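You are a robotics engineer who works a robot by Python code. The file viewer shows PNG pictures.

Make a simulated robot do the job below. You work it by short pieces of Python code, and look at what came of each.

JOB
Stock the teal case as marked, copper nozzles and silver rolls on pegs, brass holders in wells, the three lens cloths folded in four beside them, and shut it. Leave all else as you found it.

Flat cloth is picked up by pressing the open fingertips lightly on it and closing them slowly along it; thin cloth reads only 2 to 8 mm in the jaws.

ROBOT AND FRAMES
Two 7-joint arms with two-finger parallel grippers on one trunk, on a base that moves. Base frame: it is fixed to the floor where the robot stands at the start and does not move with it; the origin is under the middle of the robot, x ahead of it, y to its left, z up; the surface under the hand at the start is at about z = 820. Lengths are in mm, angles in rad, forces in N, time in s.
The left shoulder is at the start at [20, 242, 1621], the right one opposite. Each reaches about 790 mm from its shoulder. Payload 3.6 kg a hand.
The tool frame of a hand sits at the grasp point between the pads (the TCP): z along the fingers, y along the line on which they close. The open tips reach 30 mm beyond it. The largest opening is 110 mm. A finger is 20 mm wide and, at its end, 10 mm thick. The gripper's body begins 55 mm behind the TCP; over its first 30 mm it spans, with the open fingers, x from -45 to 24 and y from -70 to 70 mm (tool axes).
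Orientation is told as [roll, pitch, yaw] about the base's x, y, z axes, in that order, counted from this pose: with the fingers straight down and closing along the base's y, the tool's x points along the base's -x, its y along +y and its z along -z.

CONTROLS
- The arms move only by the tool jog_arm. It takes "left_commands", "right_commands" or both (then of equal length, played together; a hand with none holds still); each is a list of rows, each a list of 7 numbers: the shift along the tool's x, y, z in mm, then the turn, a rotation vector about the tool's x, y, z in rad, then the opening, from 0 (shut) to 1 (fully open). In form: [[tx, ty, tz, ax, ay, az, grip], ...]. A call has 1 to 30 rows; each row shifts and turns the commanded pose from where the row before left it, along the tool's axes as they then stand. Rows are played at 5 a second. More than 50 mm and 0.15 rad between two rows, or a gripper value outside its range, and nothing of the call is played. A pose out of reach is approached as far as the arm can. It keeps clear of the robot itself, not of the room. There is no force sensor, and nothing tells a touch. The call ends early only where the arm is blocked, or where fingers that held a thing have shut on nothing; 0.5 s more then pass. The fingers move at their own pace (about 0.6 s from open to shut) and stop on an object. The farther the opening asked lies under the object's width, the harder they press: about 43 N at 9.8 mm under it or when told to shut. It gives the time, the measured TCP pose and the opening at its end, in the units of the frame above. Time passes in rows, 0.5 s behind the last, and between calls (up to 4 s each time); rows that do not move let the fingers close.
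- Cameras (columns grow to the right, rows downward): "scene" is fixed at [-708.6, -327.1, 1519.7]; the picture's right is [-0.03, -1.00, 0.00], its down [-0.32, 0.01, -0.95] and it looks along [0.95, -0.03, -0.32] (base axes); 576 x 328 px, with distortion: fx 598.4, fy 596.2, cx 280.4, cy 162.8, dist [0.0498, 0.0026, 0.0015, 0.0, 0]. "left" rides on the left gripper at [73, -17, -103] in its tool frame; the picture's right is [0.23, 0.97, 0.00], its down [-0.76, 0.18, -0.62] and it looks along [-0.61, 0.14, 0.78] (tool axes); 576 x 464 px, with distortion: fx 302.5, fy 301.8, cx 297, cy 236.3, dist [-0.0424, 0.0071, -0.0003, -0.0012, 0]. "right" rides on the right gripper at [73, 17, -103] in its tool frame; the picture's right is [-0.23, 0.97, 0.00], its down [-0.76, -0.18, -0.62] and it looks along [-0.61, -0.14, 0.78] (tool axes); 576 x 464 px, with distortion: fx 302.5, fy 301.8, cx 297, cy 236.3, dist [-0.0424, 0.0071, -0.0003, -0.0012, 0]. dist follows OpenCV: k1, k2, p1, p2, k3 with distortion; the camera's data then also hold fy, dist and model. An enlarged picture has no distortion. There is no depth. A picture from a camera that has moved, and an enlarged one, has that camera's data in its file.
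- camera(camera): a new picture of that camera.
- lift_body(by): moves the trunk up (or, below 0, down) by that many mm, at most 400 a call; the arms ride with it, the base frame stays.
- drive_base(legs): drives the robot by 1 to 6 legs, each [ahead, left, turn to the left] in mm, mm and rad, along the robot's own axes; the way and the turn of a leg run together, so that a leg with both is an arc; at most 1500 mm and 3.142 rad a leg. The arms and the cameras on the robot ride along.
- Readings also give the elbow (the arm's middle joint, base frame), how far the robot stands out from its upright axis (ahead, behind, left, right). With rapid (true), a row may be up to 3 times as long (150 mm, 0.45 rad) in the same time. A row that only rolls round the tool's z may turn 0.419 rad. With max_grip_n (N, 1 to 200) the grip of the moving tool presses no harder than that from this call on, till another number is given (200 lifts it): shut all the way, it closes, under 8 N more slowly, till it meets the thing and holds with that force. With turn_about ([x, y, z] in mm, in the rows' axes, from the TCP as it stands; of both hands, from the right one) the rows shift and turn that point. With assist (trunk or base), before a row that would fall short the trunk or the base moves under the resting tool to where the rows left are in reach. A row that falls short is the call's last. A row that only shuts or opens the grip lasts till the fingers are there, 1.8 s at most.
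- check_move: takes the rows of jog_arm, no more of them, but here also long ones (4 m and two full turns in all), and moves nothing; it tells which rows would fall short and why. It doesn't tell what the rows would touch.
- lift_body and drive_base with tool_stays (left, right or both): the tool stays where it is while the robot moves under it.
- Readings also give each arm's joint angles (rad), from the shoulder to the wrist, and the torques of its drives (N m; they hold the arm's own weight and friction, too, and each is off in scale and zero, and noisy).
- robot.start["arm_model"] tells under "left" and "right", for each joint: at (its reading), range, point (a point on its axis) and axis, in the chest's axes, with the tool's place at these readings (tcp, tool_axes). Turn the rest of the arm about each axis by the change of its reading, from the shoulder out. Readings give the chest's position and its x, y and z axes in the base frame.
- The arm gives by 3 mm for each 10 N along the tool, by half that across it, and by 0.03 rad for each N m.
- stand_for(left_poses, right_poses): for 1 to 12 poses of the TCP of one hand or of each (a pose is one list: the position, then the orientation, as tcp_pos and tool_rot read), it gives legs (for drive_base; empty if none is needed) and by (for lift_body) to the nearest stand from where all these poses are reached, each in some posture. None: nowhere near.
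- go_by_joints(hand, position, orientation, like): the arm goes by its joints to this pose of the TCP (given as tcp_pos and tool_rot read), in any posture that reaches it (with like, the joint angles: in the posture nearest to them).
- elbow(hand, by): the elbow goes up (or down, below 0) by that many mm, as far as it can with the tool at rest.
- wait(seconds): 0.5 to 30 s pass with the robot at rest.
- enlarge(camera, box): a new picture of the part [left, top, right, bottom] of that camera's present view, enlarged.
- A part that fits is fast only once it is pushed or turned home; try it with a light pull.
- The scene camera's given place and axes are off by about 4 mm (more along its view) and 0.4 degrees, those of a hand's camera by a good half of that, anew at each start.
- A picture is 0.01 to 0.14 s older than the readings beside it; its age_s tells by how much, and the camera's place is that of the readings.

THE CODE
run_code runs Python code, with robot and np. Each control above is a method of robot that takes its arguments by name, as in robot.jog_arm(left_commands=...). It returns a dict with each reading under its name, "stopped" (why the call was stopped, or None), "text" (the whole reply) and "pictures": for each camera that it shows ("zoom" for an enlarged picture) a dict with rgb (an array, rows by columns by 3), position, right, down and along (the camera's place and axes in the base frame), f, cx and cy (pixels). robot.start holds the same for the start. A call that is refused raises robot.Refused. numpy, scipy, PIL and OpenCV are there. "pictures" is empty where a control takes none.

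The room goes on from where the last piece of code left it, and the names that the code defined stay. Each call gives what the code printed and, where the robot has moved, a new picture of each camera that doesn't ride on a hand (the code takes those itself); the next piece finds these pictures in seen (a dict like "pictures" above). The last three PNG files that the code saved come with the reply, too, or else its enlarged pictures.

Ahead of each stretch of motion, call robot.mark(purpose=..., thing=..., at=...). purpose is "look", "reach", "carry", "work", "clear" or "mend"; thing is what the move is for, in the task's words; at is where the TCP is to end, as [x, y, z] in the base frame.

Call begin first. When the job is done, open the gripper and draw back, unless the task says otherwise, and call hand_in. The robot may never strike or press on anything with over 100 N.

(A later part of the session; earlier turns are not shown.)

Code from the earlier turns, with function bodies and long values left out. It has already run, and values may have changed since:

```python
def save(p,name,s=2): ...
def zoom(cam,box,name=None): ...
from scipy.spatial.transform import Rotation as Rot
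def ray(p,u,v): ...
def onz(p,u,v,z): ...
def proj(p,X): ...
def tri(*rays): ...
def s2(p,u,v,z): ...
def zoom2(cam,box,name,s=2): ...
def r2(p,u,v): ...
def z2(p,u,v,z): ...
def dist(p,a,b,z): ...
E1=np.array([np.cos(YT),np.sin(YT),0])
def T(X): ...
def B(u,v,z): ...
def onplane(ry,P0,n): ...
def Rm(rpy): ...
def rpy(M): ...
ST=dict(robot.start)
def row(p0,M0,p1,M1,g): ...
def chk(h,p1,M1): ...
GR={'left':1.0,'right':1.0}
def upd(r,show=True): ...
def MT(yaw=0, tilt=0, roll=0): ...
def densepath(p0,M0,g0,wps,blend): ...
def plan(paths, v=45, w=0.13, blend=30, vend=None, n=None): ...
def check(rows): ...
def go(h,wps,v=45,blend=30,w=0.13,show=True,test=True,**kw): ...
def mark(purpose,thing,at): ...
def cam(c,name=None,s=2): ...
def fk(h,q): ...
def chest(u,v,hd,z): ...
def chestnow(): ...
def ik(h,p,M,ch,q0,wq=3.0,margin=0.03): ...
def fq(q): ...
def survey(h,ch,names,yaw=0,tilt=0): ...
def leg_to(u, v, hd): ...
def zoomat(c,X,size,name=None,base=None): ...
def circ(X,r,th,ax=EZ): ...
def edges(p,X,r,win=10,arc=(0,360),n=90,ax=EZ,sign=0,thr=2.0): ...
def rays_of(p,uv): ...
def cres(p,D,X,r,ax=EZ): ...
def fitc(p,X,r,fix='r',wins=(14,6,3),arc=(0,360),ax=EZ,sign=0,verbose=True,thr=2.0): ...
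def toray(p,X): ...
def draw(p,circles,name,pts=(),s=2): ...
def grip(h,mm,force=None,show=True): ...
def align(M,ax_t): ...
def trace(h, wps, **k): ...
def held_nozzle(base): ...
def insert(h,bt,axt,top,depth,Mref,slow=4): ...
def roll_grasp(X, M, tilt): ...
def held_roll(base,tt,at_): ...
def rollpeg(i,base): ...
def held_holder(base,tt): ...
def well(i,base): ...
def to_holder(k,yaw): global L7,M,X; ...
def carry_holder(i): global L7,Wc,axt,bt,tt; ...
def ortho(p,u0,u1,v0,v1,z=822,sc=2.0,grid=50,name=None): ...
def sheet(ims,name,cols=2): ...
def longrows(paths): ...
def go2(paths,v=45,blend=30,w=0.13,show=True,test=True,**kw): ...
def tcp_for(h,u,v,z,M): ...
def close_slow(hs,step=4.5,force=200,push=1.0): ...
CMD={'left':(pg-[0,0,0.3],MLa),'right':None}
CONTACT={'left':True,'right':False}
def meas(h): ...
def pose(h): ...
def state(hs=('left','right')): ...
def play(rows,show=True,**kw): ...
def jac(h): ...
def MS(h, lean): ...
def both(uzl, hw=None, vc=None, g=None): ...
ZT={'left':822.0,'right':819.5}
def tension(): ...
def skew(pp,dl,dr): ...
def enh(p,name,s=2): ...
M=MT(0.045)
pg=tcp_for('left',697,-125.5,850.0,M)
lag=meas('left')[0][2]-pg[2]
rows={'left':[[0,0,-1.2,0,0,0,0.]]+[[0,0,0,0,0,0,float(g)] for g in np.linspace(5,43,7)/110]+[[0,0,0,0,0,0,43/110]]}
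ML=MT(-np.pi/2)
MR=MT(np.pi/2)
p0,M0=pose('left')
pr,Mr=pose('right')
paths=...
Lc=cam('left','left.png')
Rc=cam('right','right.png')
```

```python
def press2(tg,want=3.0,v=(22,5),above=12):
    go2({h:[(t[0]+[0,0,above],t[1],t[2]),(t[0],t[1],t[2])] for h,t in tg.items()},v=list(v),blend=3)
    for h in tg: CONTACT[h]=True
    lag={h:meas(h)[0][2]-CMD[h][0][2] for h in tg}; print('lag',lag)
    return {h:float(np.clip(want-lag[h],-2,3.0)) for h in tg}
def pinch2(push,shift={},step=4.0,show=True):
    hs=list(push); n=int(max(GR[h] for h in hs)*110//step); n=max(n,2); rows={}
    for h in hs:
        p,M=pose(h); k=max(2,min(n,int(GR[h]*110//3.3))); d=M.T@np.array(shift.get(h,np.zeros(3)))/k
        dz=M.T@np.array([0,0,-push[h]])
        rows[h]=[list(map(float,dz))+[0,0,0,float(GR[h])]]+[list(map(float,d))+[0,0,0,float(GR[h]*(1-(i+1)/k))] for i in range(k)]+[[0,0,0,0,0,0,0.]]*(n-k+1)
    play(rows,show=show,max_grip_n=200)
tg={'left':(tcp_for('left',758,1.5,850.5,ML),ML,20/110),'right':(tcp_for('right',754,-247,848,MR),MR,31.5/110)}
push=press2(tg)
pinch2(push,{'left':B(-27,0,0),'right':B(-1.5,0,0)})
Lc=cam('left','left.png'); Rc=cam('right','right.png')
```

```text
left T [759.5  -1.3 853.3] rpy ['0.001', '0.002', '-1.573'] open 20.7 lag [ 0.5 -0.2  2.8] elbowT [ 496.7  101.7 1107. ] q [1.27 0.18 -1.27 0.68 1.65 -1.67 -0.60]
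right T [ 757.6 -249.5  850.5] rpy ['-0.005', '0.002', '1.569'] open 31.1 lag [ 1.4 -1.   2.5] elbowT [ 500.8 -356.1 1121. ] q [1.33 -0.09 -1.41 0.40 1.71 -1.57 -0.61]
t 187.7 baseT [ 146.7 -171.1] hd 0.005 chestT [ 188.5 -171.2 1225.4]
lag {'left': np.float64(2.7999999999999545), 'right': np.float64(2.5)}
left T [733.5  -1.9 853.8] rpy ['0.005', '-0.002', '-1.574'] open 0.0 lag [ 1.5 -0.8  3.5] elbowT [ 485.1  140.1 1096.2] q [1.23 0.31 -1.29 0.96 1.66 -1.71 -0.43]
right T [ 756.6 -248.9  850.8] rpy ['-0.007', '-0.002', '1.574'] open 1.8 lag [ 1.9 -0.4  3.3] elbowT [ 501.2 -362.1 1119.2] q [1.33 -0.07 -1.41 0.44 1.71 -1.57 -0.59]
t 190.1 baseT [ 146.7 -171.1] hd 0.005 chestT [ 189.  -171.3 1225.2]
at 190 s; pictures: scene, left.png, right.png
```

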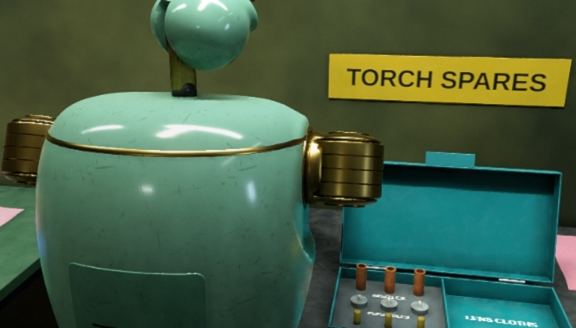

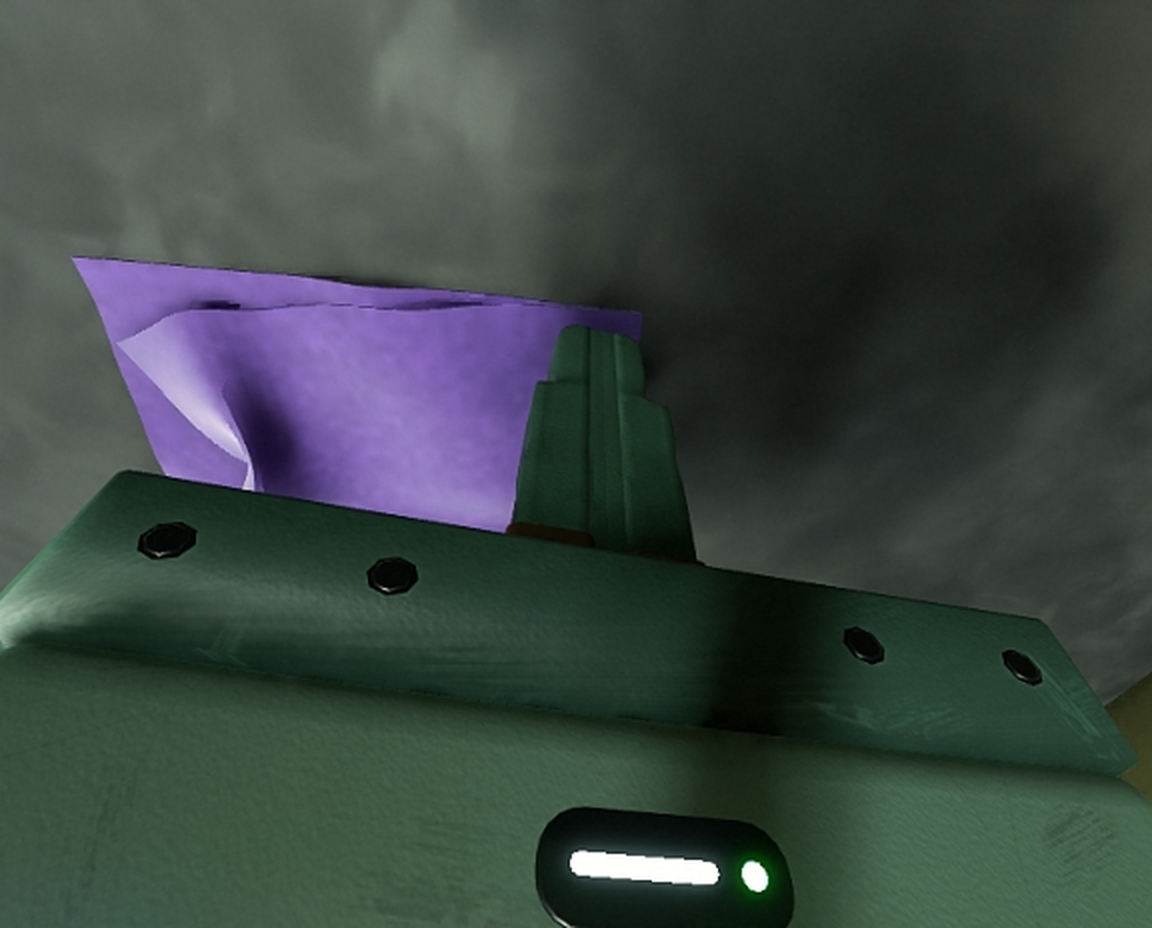

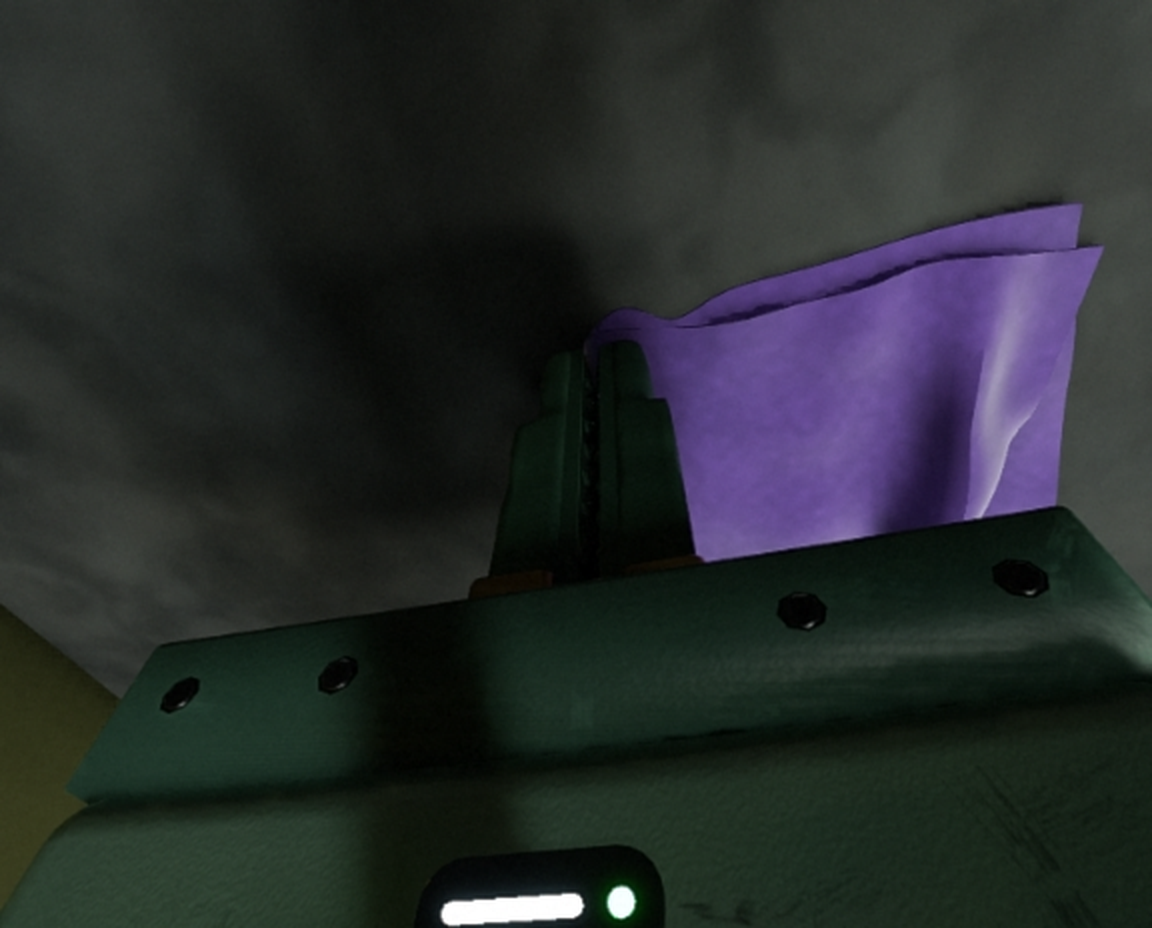

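```python
sheet([ortho(p,590,790,-290,40,z=z,sc=3) for p,z in ((Lc,822),(Rc,823))],'z1.png',cols=1)
print(T(z2(Lc,72,256,821)),T(z2(Lc,117,343,824)),T(z2(Lc,641,312,823)),T(z2(Rc,1082,203,823)),T(z2(Rc,1104,246,825)))
zoom2('right',[255,125,385,215],'z2.png')
```

```text
[612.5   1.3 821. ] [619.5 -17.8 824. ] [740.9  16.9 823. ] [ 648.9 -267.5  823. ] [ 643.2 -257.8  825. ]
at 190 s; pictures: z1.png, z2.png
```

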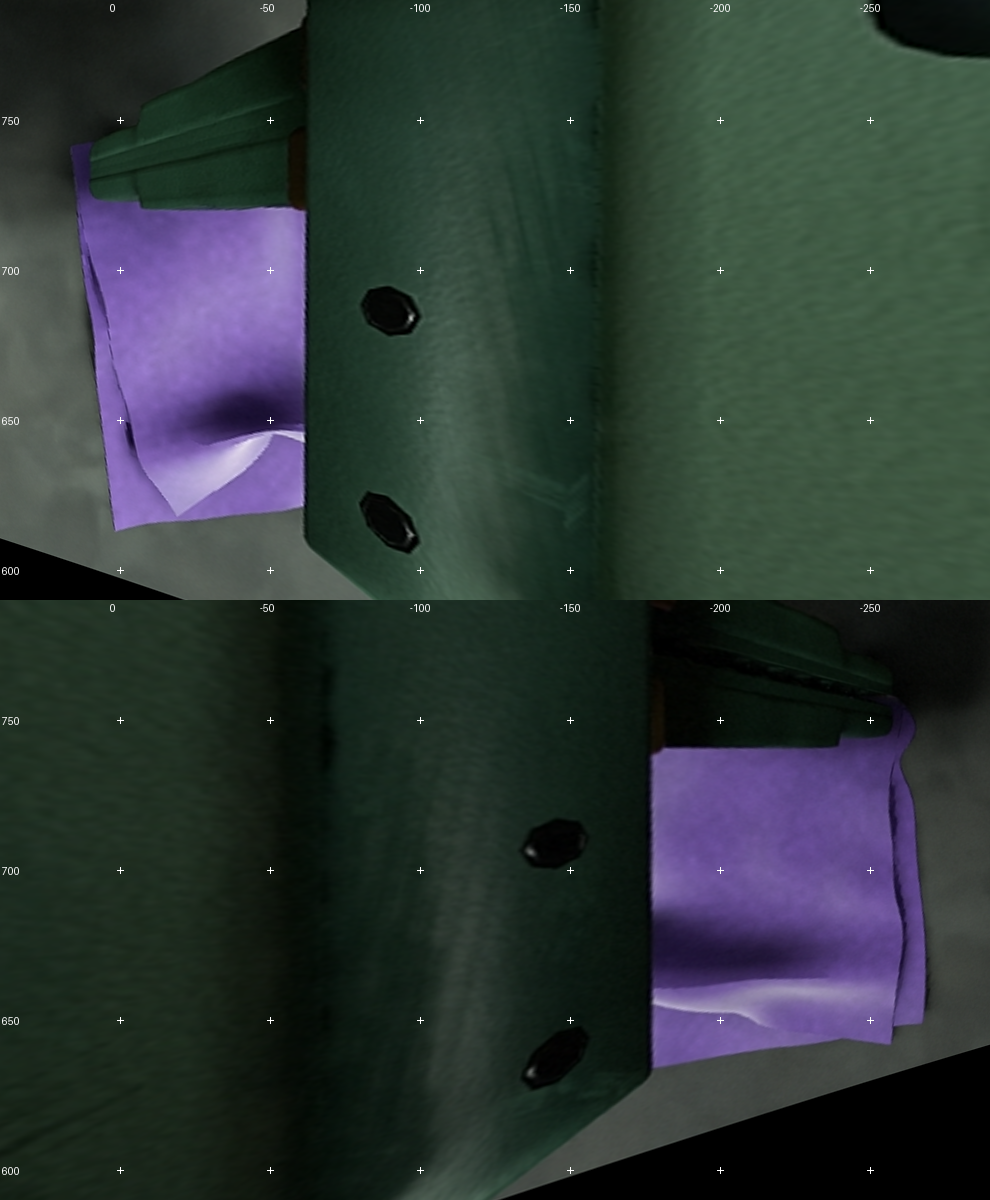

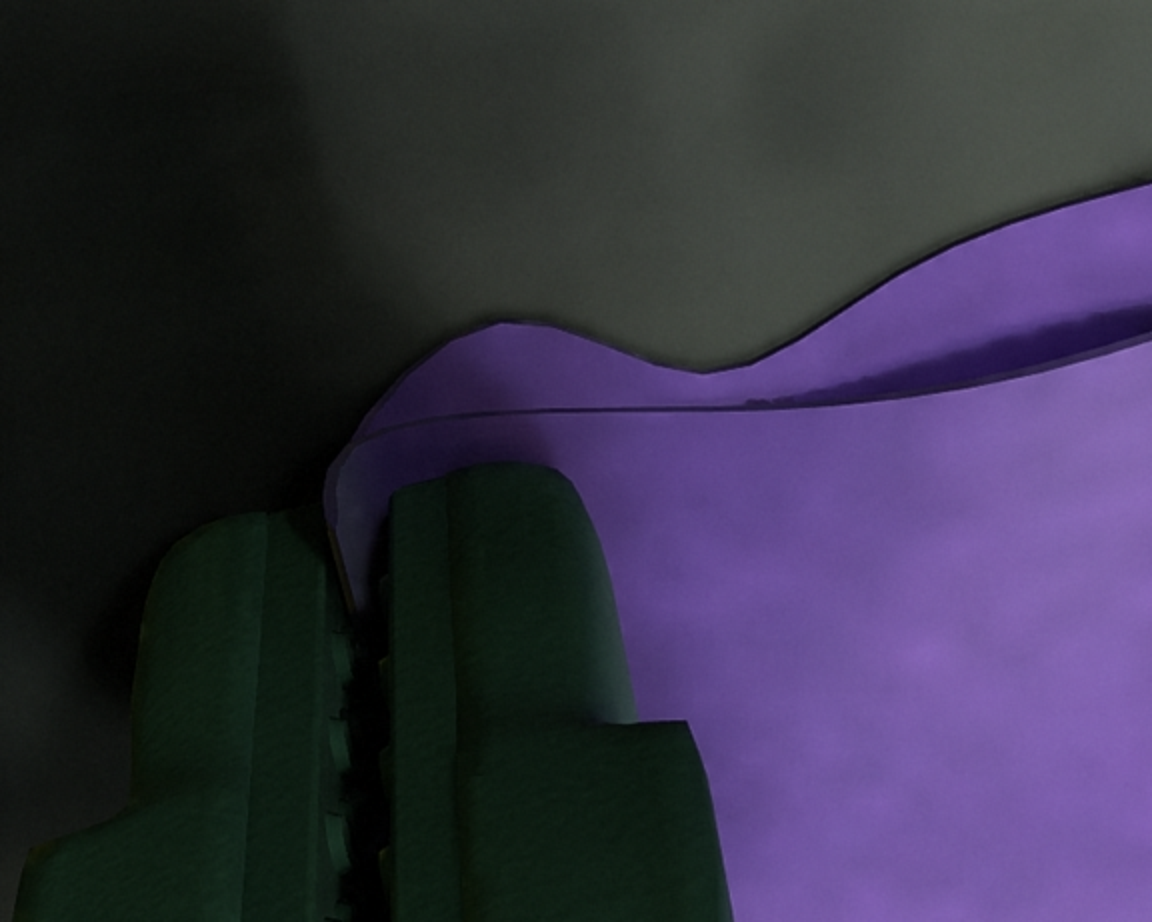

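```python
mark('mend','lens cloth',B(734,1,852))
p0,M0=pose('left'); Mq=MS('left',-0.04); pg=tcp_for('left',733.5,3.0,850.5,Mq)
go('left',[(p0+[0,0,14],M0,0.0),(pg+[0,0,16],Mq,33/110)],v=8,blend=3,show=False); grip('left',33,show=False); CONTACT['left']=False
push=press2({'left':(pg,Mq,33/110)},above=8,v=(8,5))
pinch2(push)
Lc=cam('left','left.png'); zoom2('left',[215,115,345,205],'z2.png')
```

```text
left T [734.7   1.2 852.9] rpy ['-0.037', '0.000', '-1.565'] open 33.1 lag [0.2 0.8 2.4] elbowT [ 488.4  129.9 1097.9] q [1.24 0.28 -1.27 0.88 1.70 -1.75 -0.47]
t 192.7 baseT [ 146.7 -171.1] hd 0.005 chestT [ 188.5 -171.3 1225.5]
lag {'left': np.float64(2.4399893341866346)}
left T [735.    0.3 853.3] rpy ['-0.040', '-0.002', '-1.566'] open 2.1 lag [ 0.5 -0.1  3.4] elbowT [ 489.7  129.1 1097.9] q [1.24 0.27 -1.27 0.87 1.70 -1.75 -0.47]
t 200.4 baseT [ 146.7 -171.1] hd 0.005 chestT [ 188.6 -171.4 1225.4]
at 200 s; pictures: scene, left.png, z2.png
```

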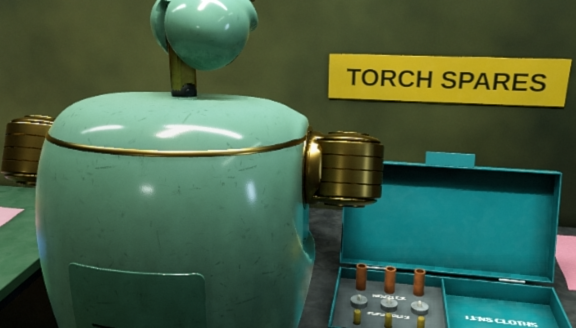

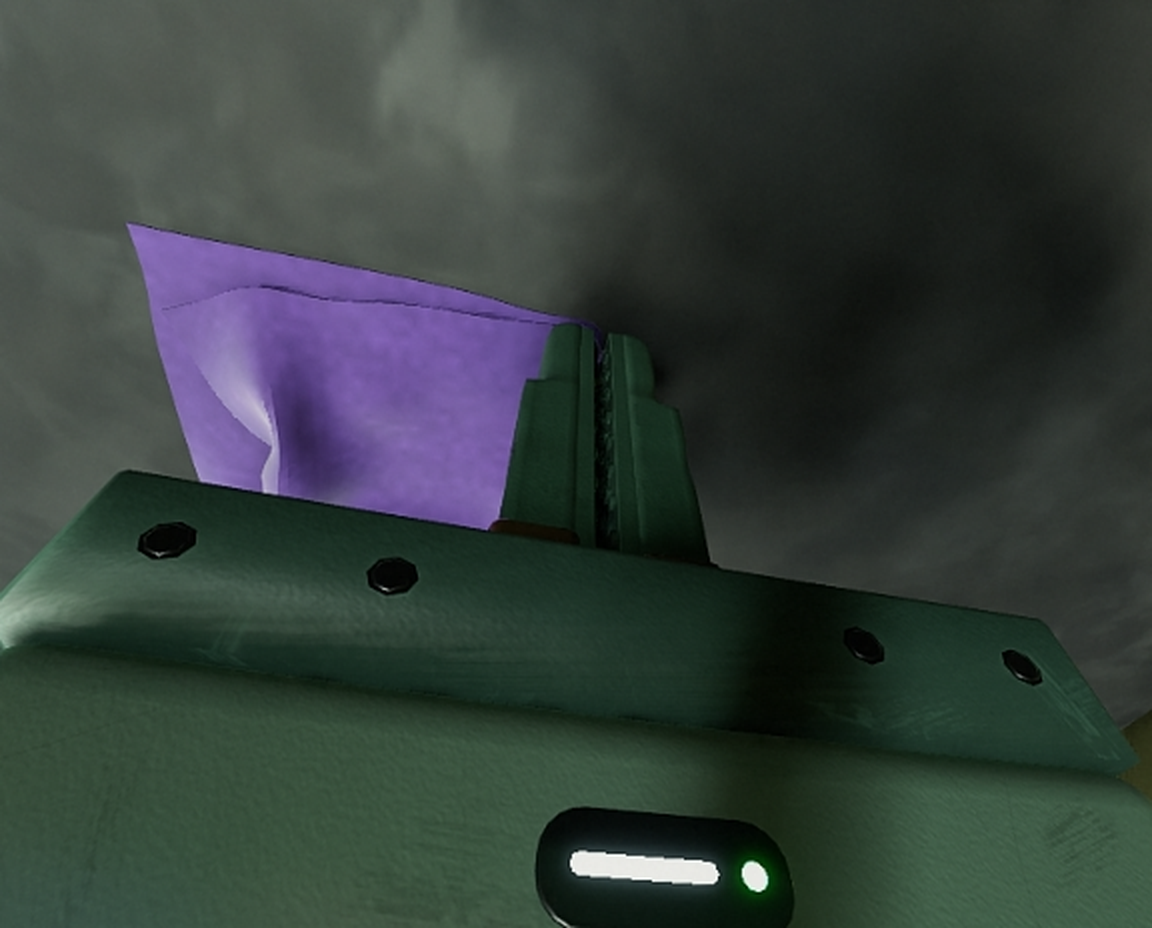

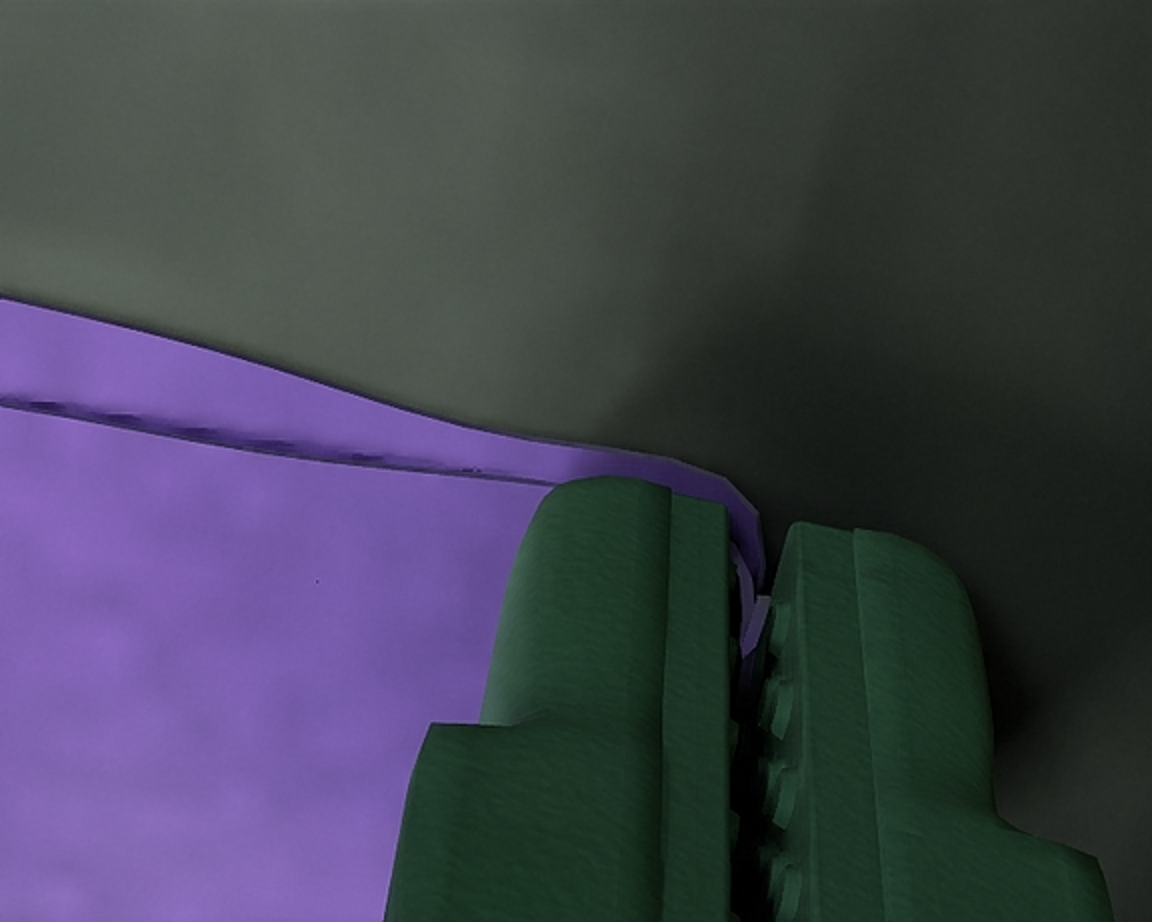

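```python
state()
```

```text
left T [735.    0.3 853.3] rpy ['-0.040', '-0.002', '-1.566'] open 2.1 lag [ 0.5 -0.1  3.4] elbowT [ 489.7  129.1 1097.9] q [1.24 0.27 -1.27 0.87 1.70 -1.75 -0.47]
right T [ 756.3 -248.9  850.8] rpy ['-0.005', '-0.004', '1.574'] open 1.8 lag [ 1.6 -0.4  3.3] elbowT [ 501.2 -362.1 1119.2] q [1.33 -0.07 -1.41 0.44 1.71 -1.57 -0.59]
t 200.4 baseT [ 146.7 -171.1] hd 0.005 chestT [ 188.6 -171.4 1225.4]
at 200 s; pictures: none, as the robot has not moved
```

```python
ps=cam('scene','s.png'); pl=cam('left','l.png'); pr=cam('right','r.png')
print(ST['text'] if 'text' in ST else ST.keys())
```

```text
t: 0.0
left_tcp_pos: [281.8, -54.9, 1127.6]
left_tool_rot: [0.0, -0.003, 0.002]
left_opening: 109.9
left_joint angles: [0.264, -0.11, -0.974, 1.395, 0.813, -1.997, 1.642]
left_joint torques: [6.15, -8.64, 0.81, 7.1, -0.07, 0.0, 0.1]
left_elbow: [116.0, 183.1, 1329.0]
right_tcp_pos: [293.2, -409.7, 1156.4]
right_tool_rot: [-0.005, -0.005, 0.005]
right_opening: 109.9
right_joint angles: [0.002, 1.075, -0.539, 1.792, 1.342, -1.456, 0.892]
right_joint torques: [6.37, 9.97, 5.06, 3.49, 0.01, -0.05, 0.06]
right_elbow: [44.8, -508.9, 1459.8]
trunk travel left (down, up): [-734.0, 29.0]
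robot x, y, heading: [1.6, 0.9, -0.004]
stands out: [350.0, 270.0, 300.0, 580.0]
chest position: [0.4, -0.6, 1621.2]
chest axes: [[1.0, 0.0, -0.0004], [0.0, 1.0, 0.0002], [0.0004, -0.0002, 1.0]]
at 200 s; pictures: s.png, l.png, r.png
```

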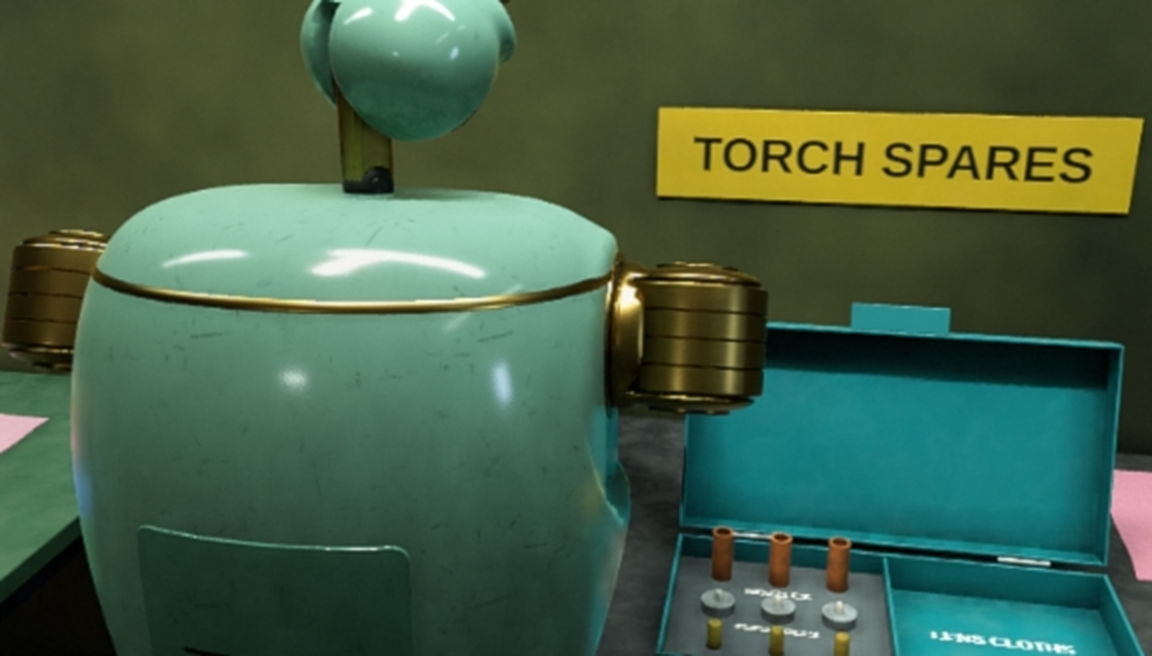

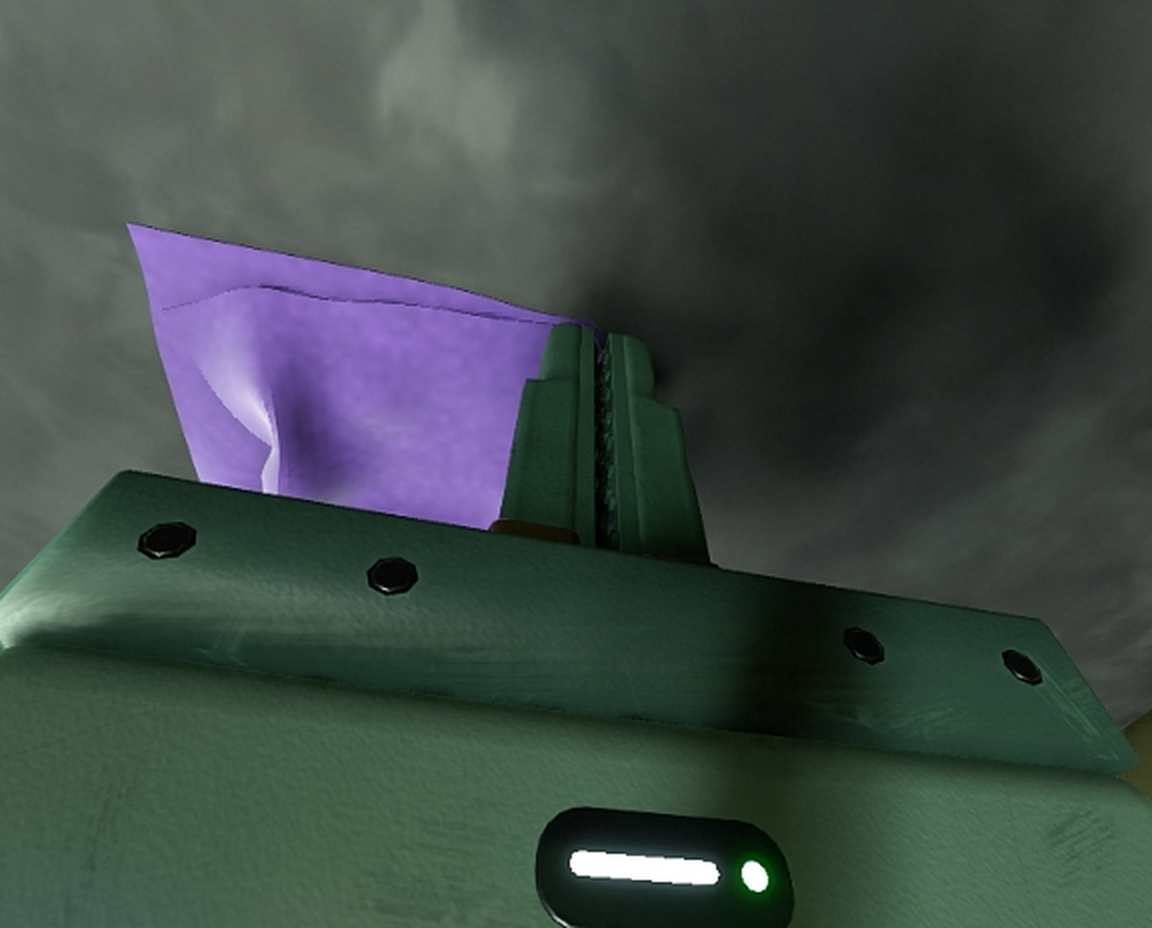

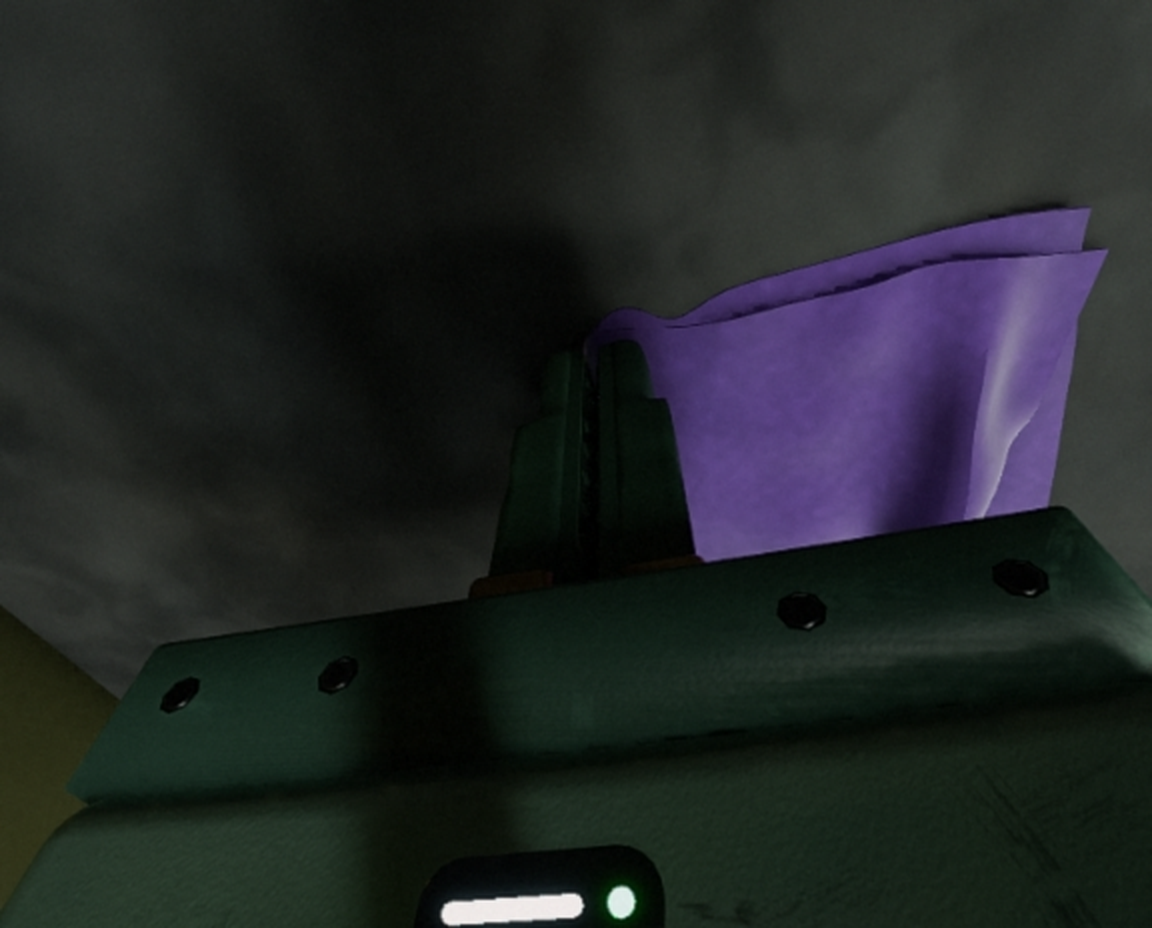

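```python
def pair(cu,cv,ht,phi,hw,lean=0.,g=None,out=0.,dy=0.):
    # two-hand pose: centre, tip height over table, turn of the pair, half spacing; lean>0 fingers point along the turned +u; out>0: wrists lean outward
    o={}
    R=Rot.from_rotvec([0,0,phi]).as_matrix()
    for h,s in (('left',1),('right',-1)):
        M=Rot.from_rotvec([0,0,dy]).as_matrix()@R@Rot.from_rotvec(-s*out*E1).as_matrix()@MS(h,lean)
        tip=B(cu-s*hw*np.sin(phi),cv+s*hw*np.cos(phi),ZT[h]+ht)
        o[h]=(tip-30*M[:,2],M,None if g is None else g/110)
    return o
def seq(*ps): return {h:[p[h] for p in ps] for h in ps[0]}
for h in ('left','right'):
    p,M=meas(h); print(h,T(p+30*M[:,2]))
ph=np.radians(-55)
P=seq(pair(715,-135,110,0.05,125,dy=-0.03),pair(690,-165,160,-0.3,125),pair(660,-200,145,ph,125),pair(530,-12,3,ph,125))
rows=plan(P,v=45)
print(len(rows['left'])); print(check(rows))
```

```text
left [733.8   0.2 823.3]
right [ 756.5 -248.8  820.8]
18
every row is in reach
at 200 s; pictures: scene
```

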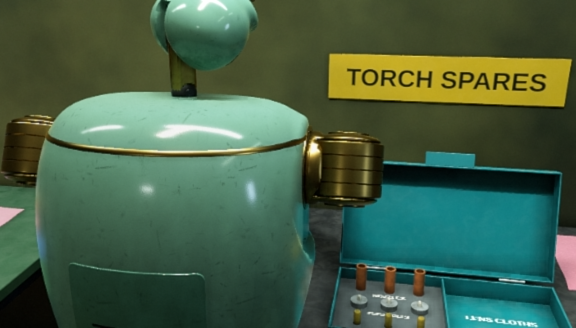

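```python
P=seq(pair(728,-128,60,0.085,125,dy=-0.07),pair(705,-140,135,0.04,125,dy=-0.03),pair(690,-160,160,-0.25,125),pair(675,-180,160,-0.6,125),pair(662,-202,150,ph,125))
mark('carry','purple lens cloth',P['left'][-1][0])
go2(P,v=35,w=0.11)
CONTACT['left']=CONTACT['right']=False
tension()
pl=cam('left','l.png'); pr=cam('right','r.png')
```

```text
left T [ 765.  -129.8 1001.7] rpy ['0.000', '0.003', '-2.527'] open 2.1 lag [ 0.6  0.5 -0.3] elbowT [ 514.5   16.8 1181.8] q [1.52 -0.09 -1.18 0.59 1.81 -2.03 -1.23]
right T [ 560.3 -274.5  997.5] rpy ['0.003', '-0.009', '0.612'] open 1.8 lag [ 0.7 -0.8 -2. ] elbowT [ 489.7 -555.3 1218. ] q [1.69 0.57 -1.68 1.99 2.06 -1.76 1.36]
t 203.9 baseT [ 146.7 -171.1] hd 0.005 chestT [ 190.2 -171.2 1223.5]
push (u,v) N [array([-0.2,  0.4]), array([-0.2, -0.3])]
at 204 s; pictures: scene, l.png, r.png
```

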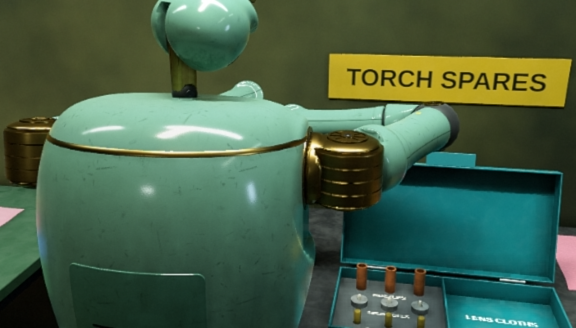

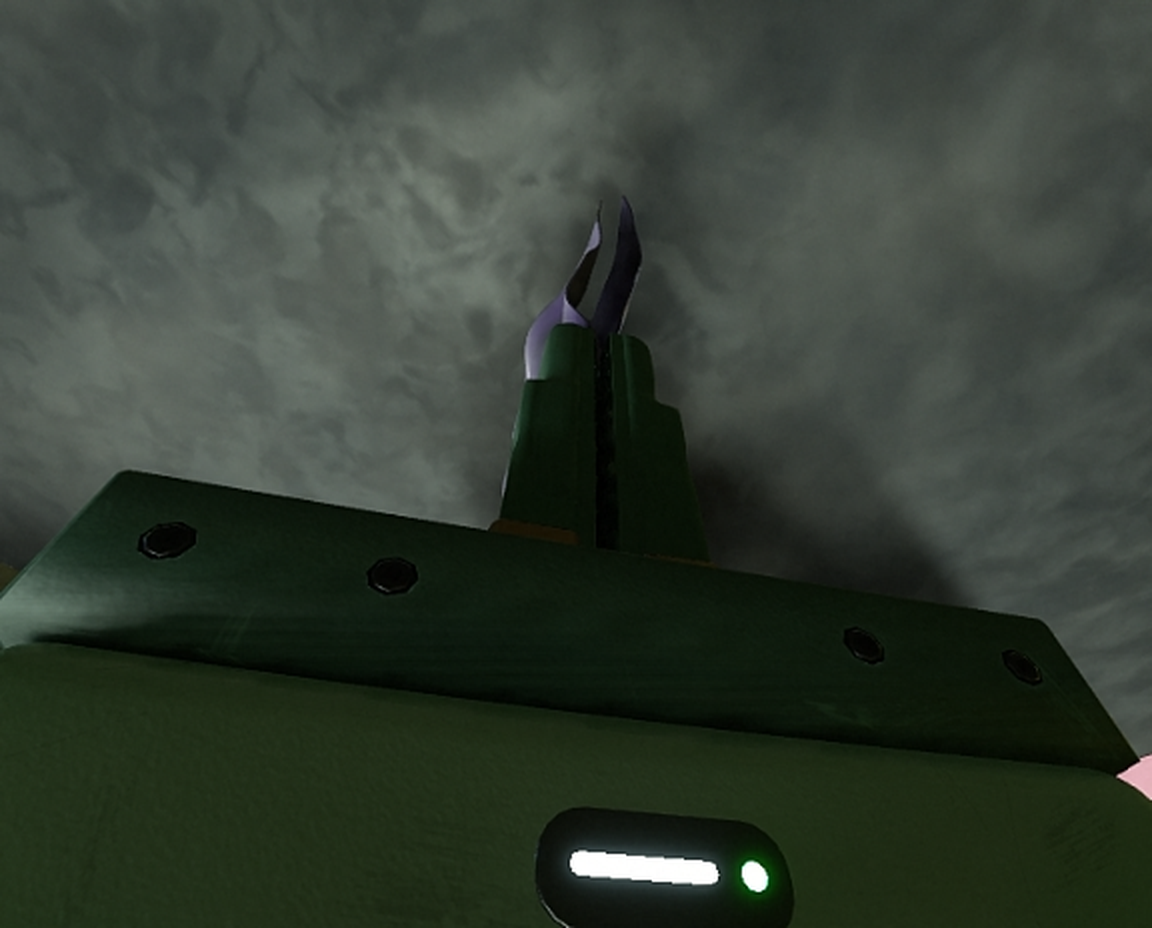

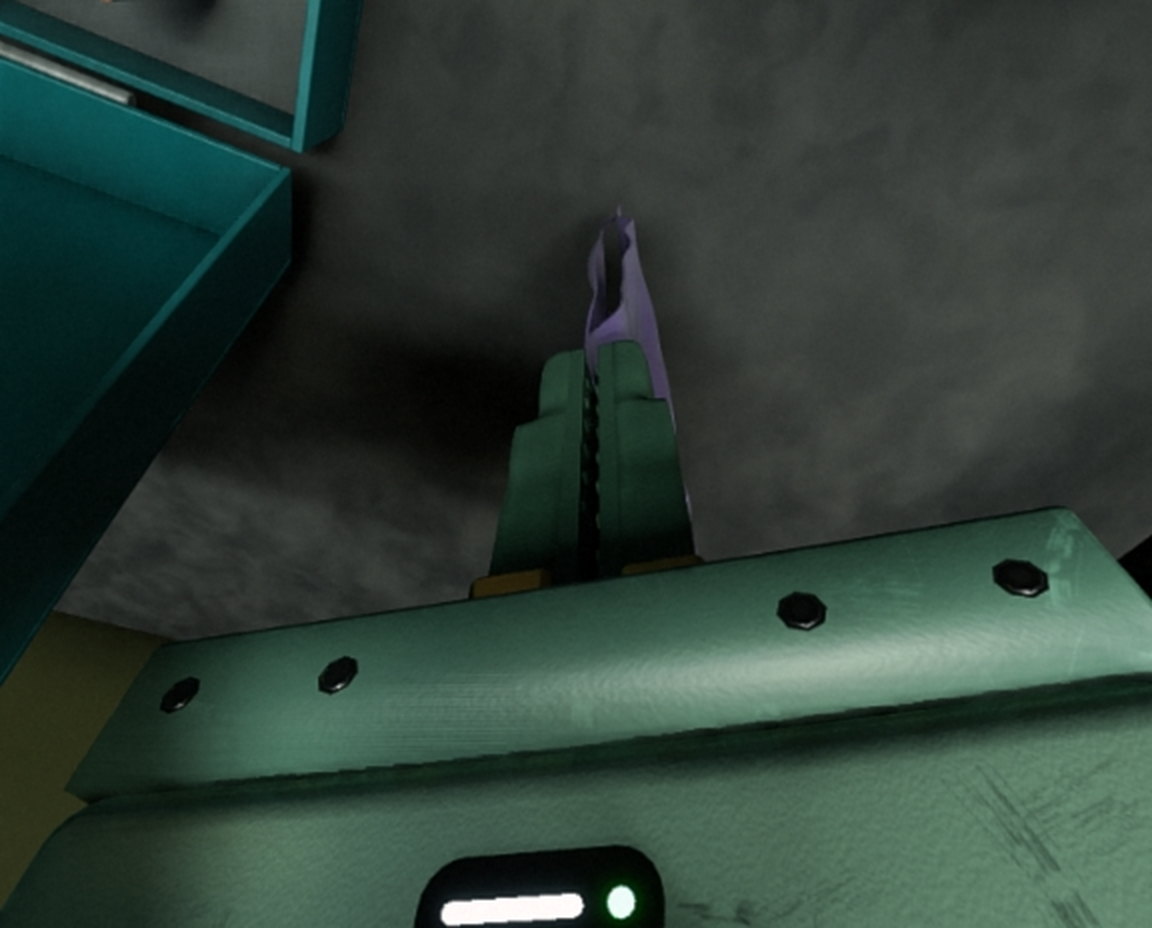

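```python
a=zoom2('left',[480,160,720,400],'a.png'); b=zoom2('right',[490,180,730,420],'b.png')
```

```text
Traceback (most recent call last):
  File "code80", line 1, in <module>
    a=zoom2('left',[480,160,720,400],'a.png'); b=zoom2('right',[490,180,730,420],'b.png')
  File "code7", line 3, in zoom2
    p=zoom(cam,box); Z[name]=p
  File "code2", line 4, in zoom
    r=robot.enlarge(camera=cam,box=box); p=r['pictures']['zoom']
Refused: 720 is not a number from 0 to 576
at 204 s; pictures: none, as the robot has not moved
```

```python
a=zoom2('left',[240,80,360,200],'a.png'); b=zoom2('right',[245,90,365,210],'b.png')
```

```text
at 205 s; pictures: a.png, b.png
```

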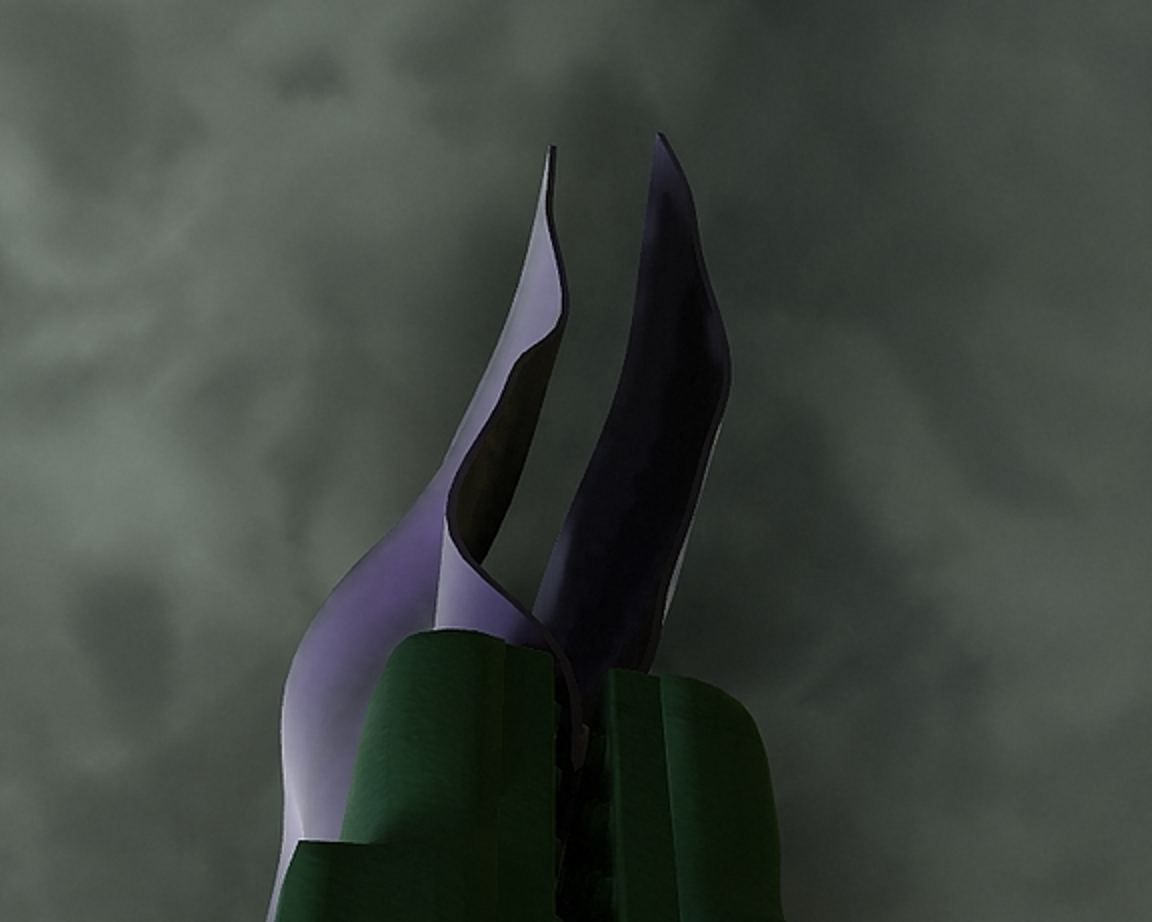

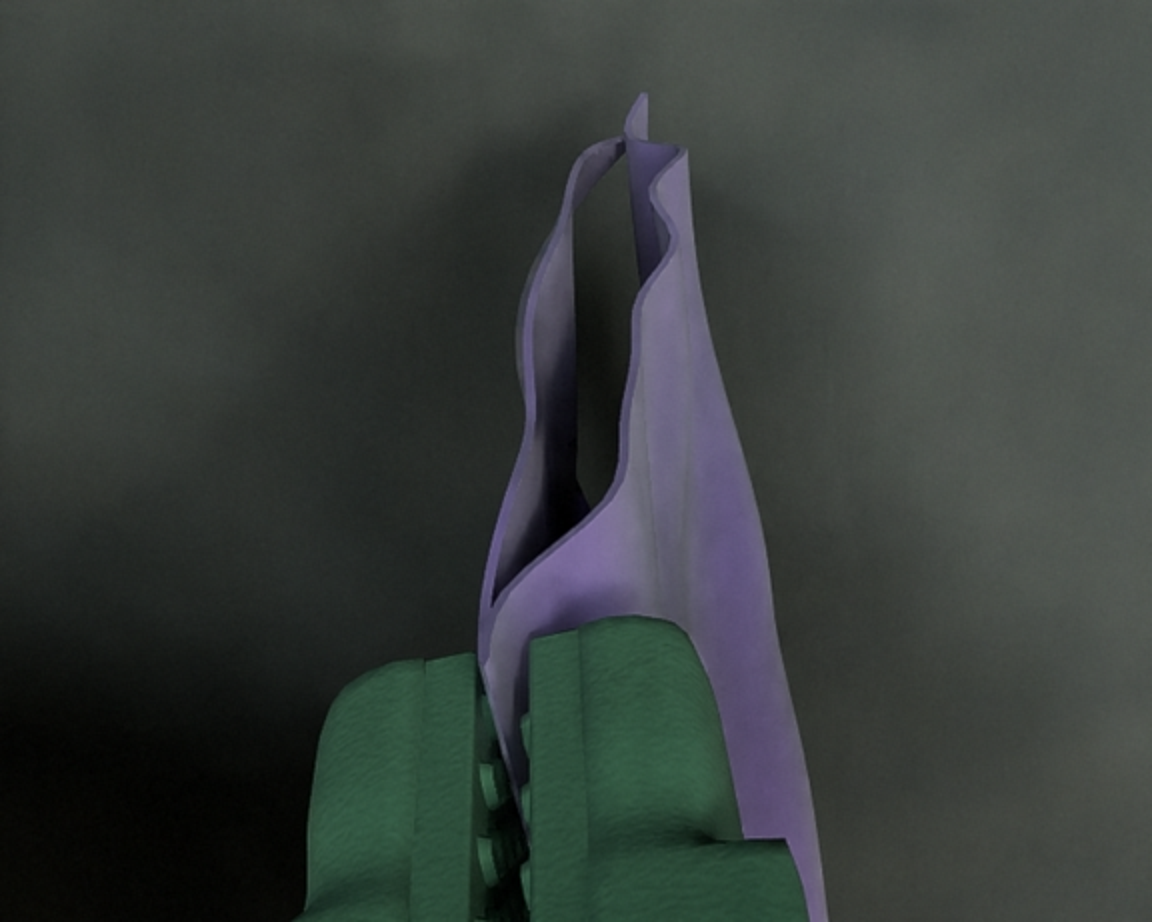

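```python
def laypath(c0,phi,hw,prof):
    d=np.array([-np.cos(phi),-np.sin(phi)])
    return seq(*[pair(*(np.array(c0)+s*d),ht,phi,hw,lean=ln) for s,ht,ln in prof])
P=laypath((662,-202),ph,125.5,[(25,138,0.03),(115,100,0.12),(185,45,0.25),(238,5,0.3)])
print([T(P[h][-1][0]) for h in P])
rows=plan(P,v=28); print(len(rows['left']),check(rows))
trace('right',P['right']); trace('left',P['left'])
```

```text
[array([623.2,  72.2, 855.7]), array([417.6, -71.8, 853.2])]
12 every row is in reach
   [ 544.3 -252.8  987.5] [1.69 0.49 -1.72 2.01 2.03 -1.76 1.47] err 0 [ 500.5 -532.  1216.9]
   [ 491.2 -176.8  949.3] [1.66 0.17 -1.82 1.98 1.94 -1.76 1.77] err 0 [ 522.8 -436.5 1204.2]
   [ 448.8 -116.4  893.6] [1.57 -0.16 -1.95 1.79 1.89 -1.80 1.97] err 0 [ 511.  -335.6 1174.9]
   [417.6 -71.8 853.2] [1.46 -0.36 -2.03 1.58 1.86 -1.82 2.01] err 0 [ 482.  -275.8 1144.1]
   [ 749.9 -108.8  990. ] [1.45 0.07 -1.19 0.88 1.84 -2.04 -1.11] err 0 [ 515.4   68.4 1157.5]
   [696.8 -32.9 951.8] [1.26 0.46 -1.16 1.44 1.80 -1.95 -1.03] err 0 [ 477.7  186.7 1110.1]
   [654.4  27.6 896.1] [1.01 0.72 -1.06 1.69 1.62 -1.67 -1.21] err 0 [ 411.6  258.8 1074.1]
   [623.2  72.2 855.7] [0.84 0.87 -1.02 1.76 1.53 -1.45 -1.38] err 0 [ 363.6  294.9 1066.5]
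at 205 s; pictures: scene
```

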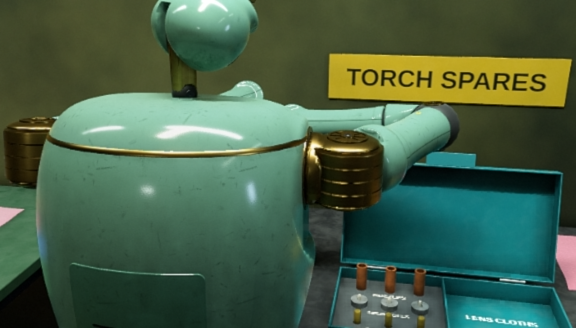

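```python
mark('work','fold purple lens cloth',P['left'][-1][0])
go2(P,v=28,blend=30)
tension()
pl=cam('left','l.png'); pr=cam('right','r.png')
```

```text
left T [622.9  72.4 856.3] rpy ['0.293', '-0.005', '-2.534'] open 2.1 lag [-0.3  0.2  0.6] elbowT [ 361.6  292.2 1062.7] q [0.81 0.86 -0.98 1.76 1.54 -1.49 -1.38]
right T [418.5 -71.4 852.4] rpy ['-0.304', '0.005', '0.602'] open 1.8 lag [ 0.9  0.4 -0.8] elbowT [ 477.  -285.6 1119. ] q [1.36 -0.33 -1.96 1.57 1.84 -1.96 2.05]
t 207.6 baseT [ 146.7 -171.1] hd 0.005 chestT [ 190.1 -171.2 1224.2]
push (u,v) N [array([ 1. , -0.3]), array([0.6, 0.2])]
at 208 s; pictures: scene, l.png, r.png
```

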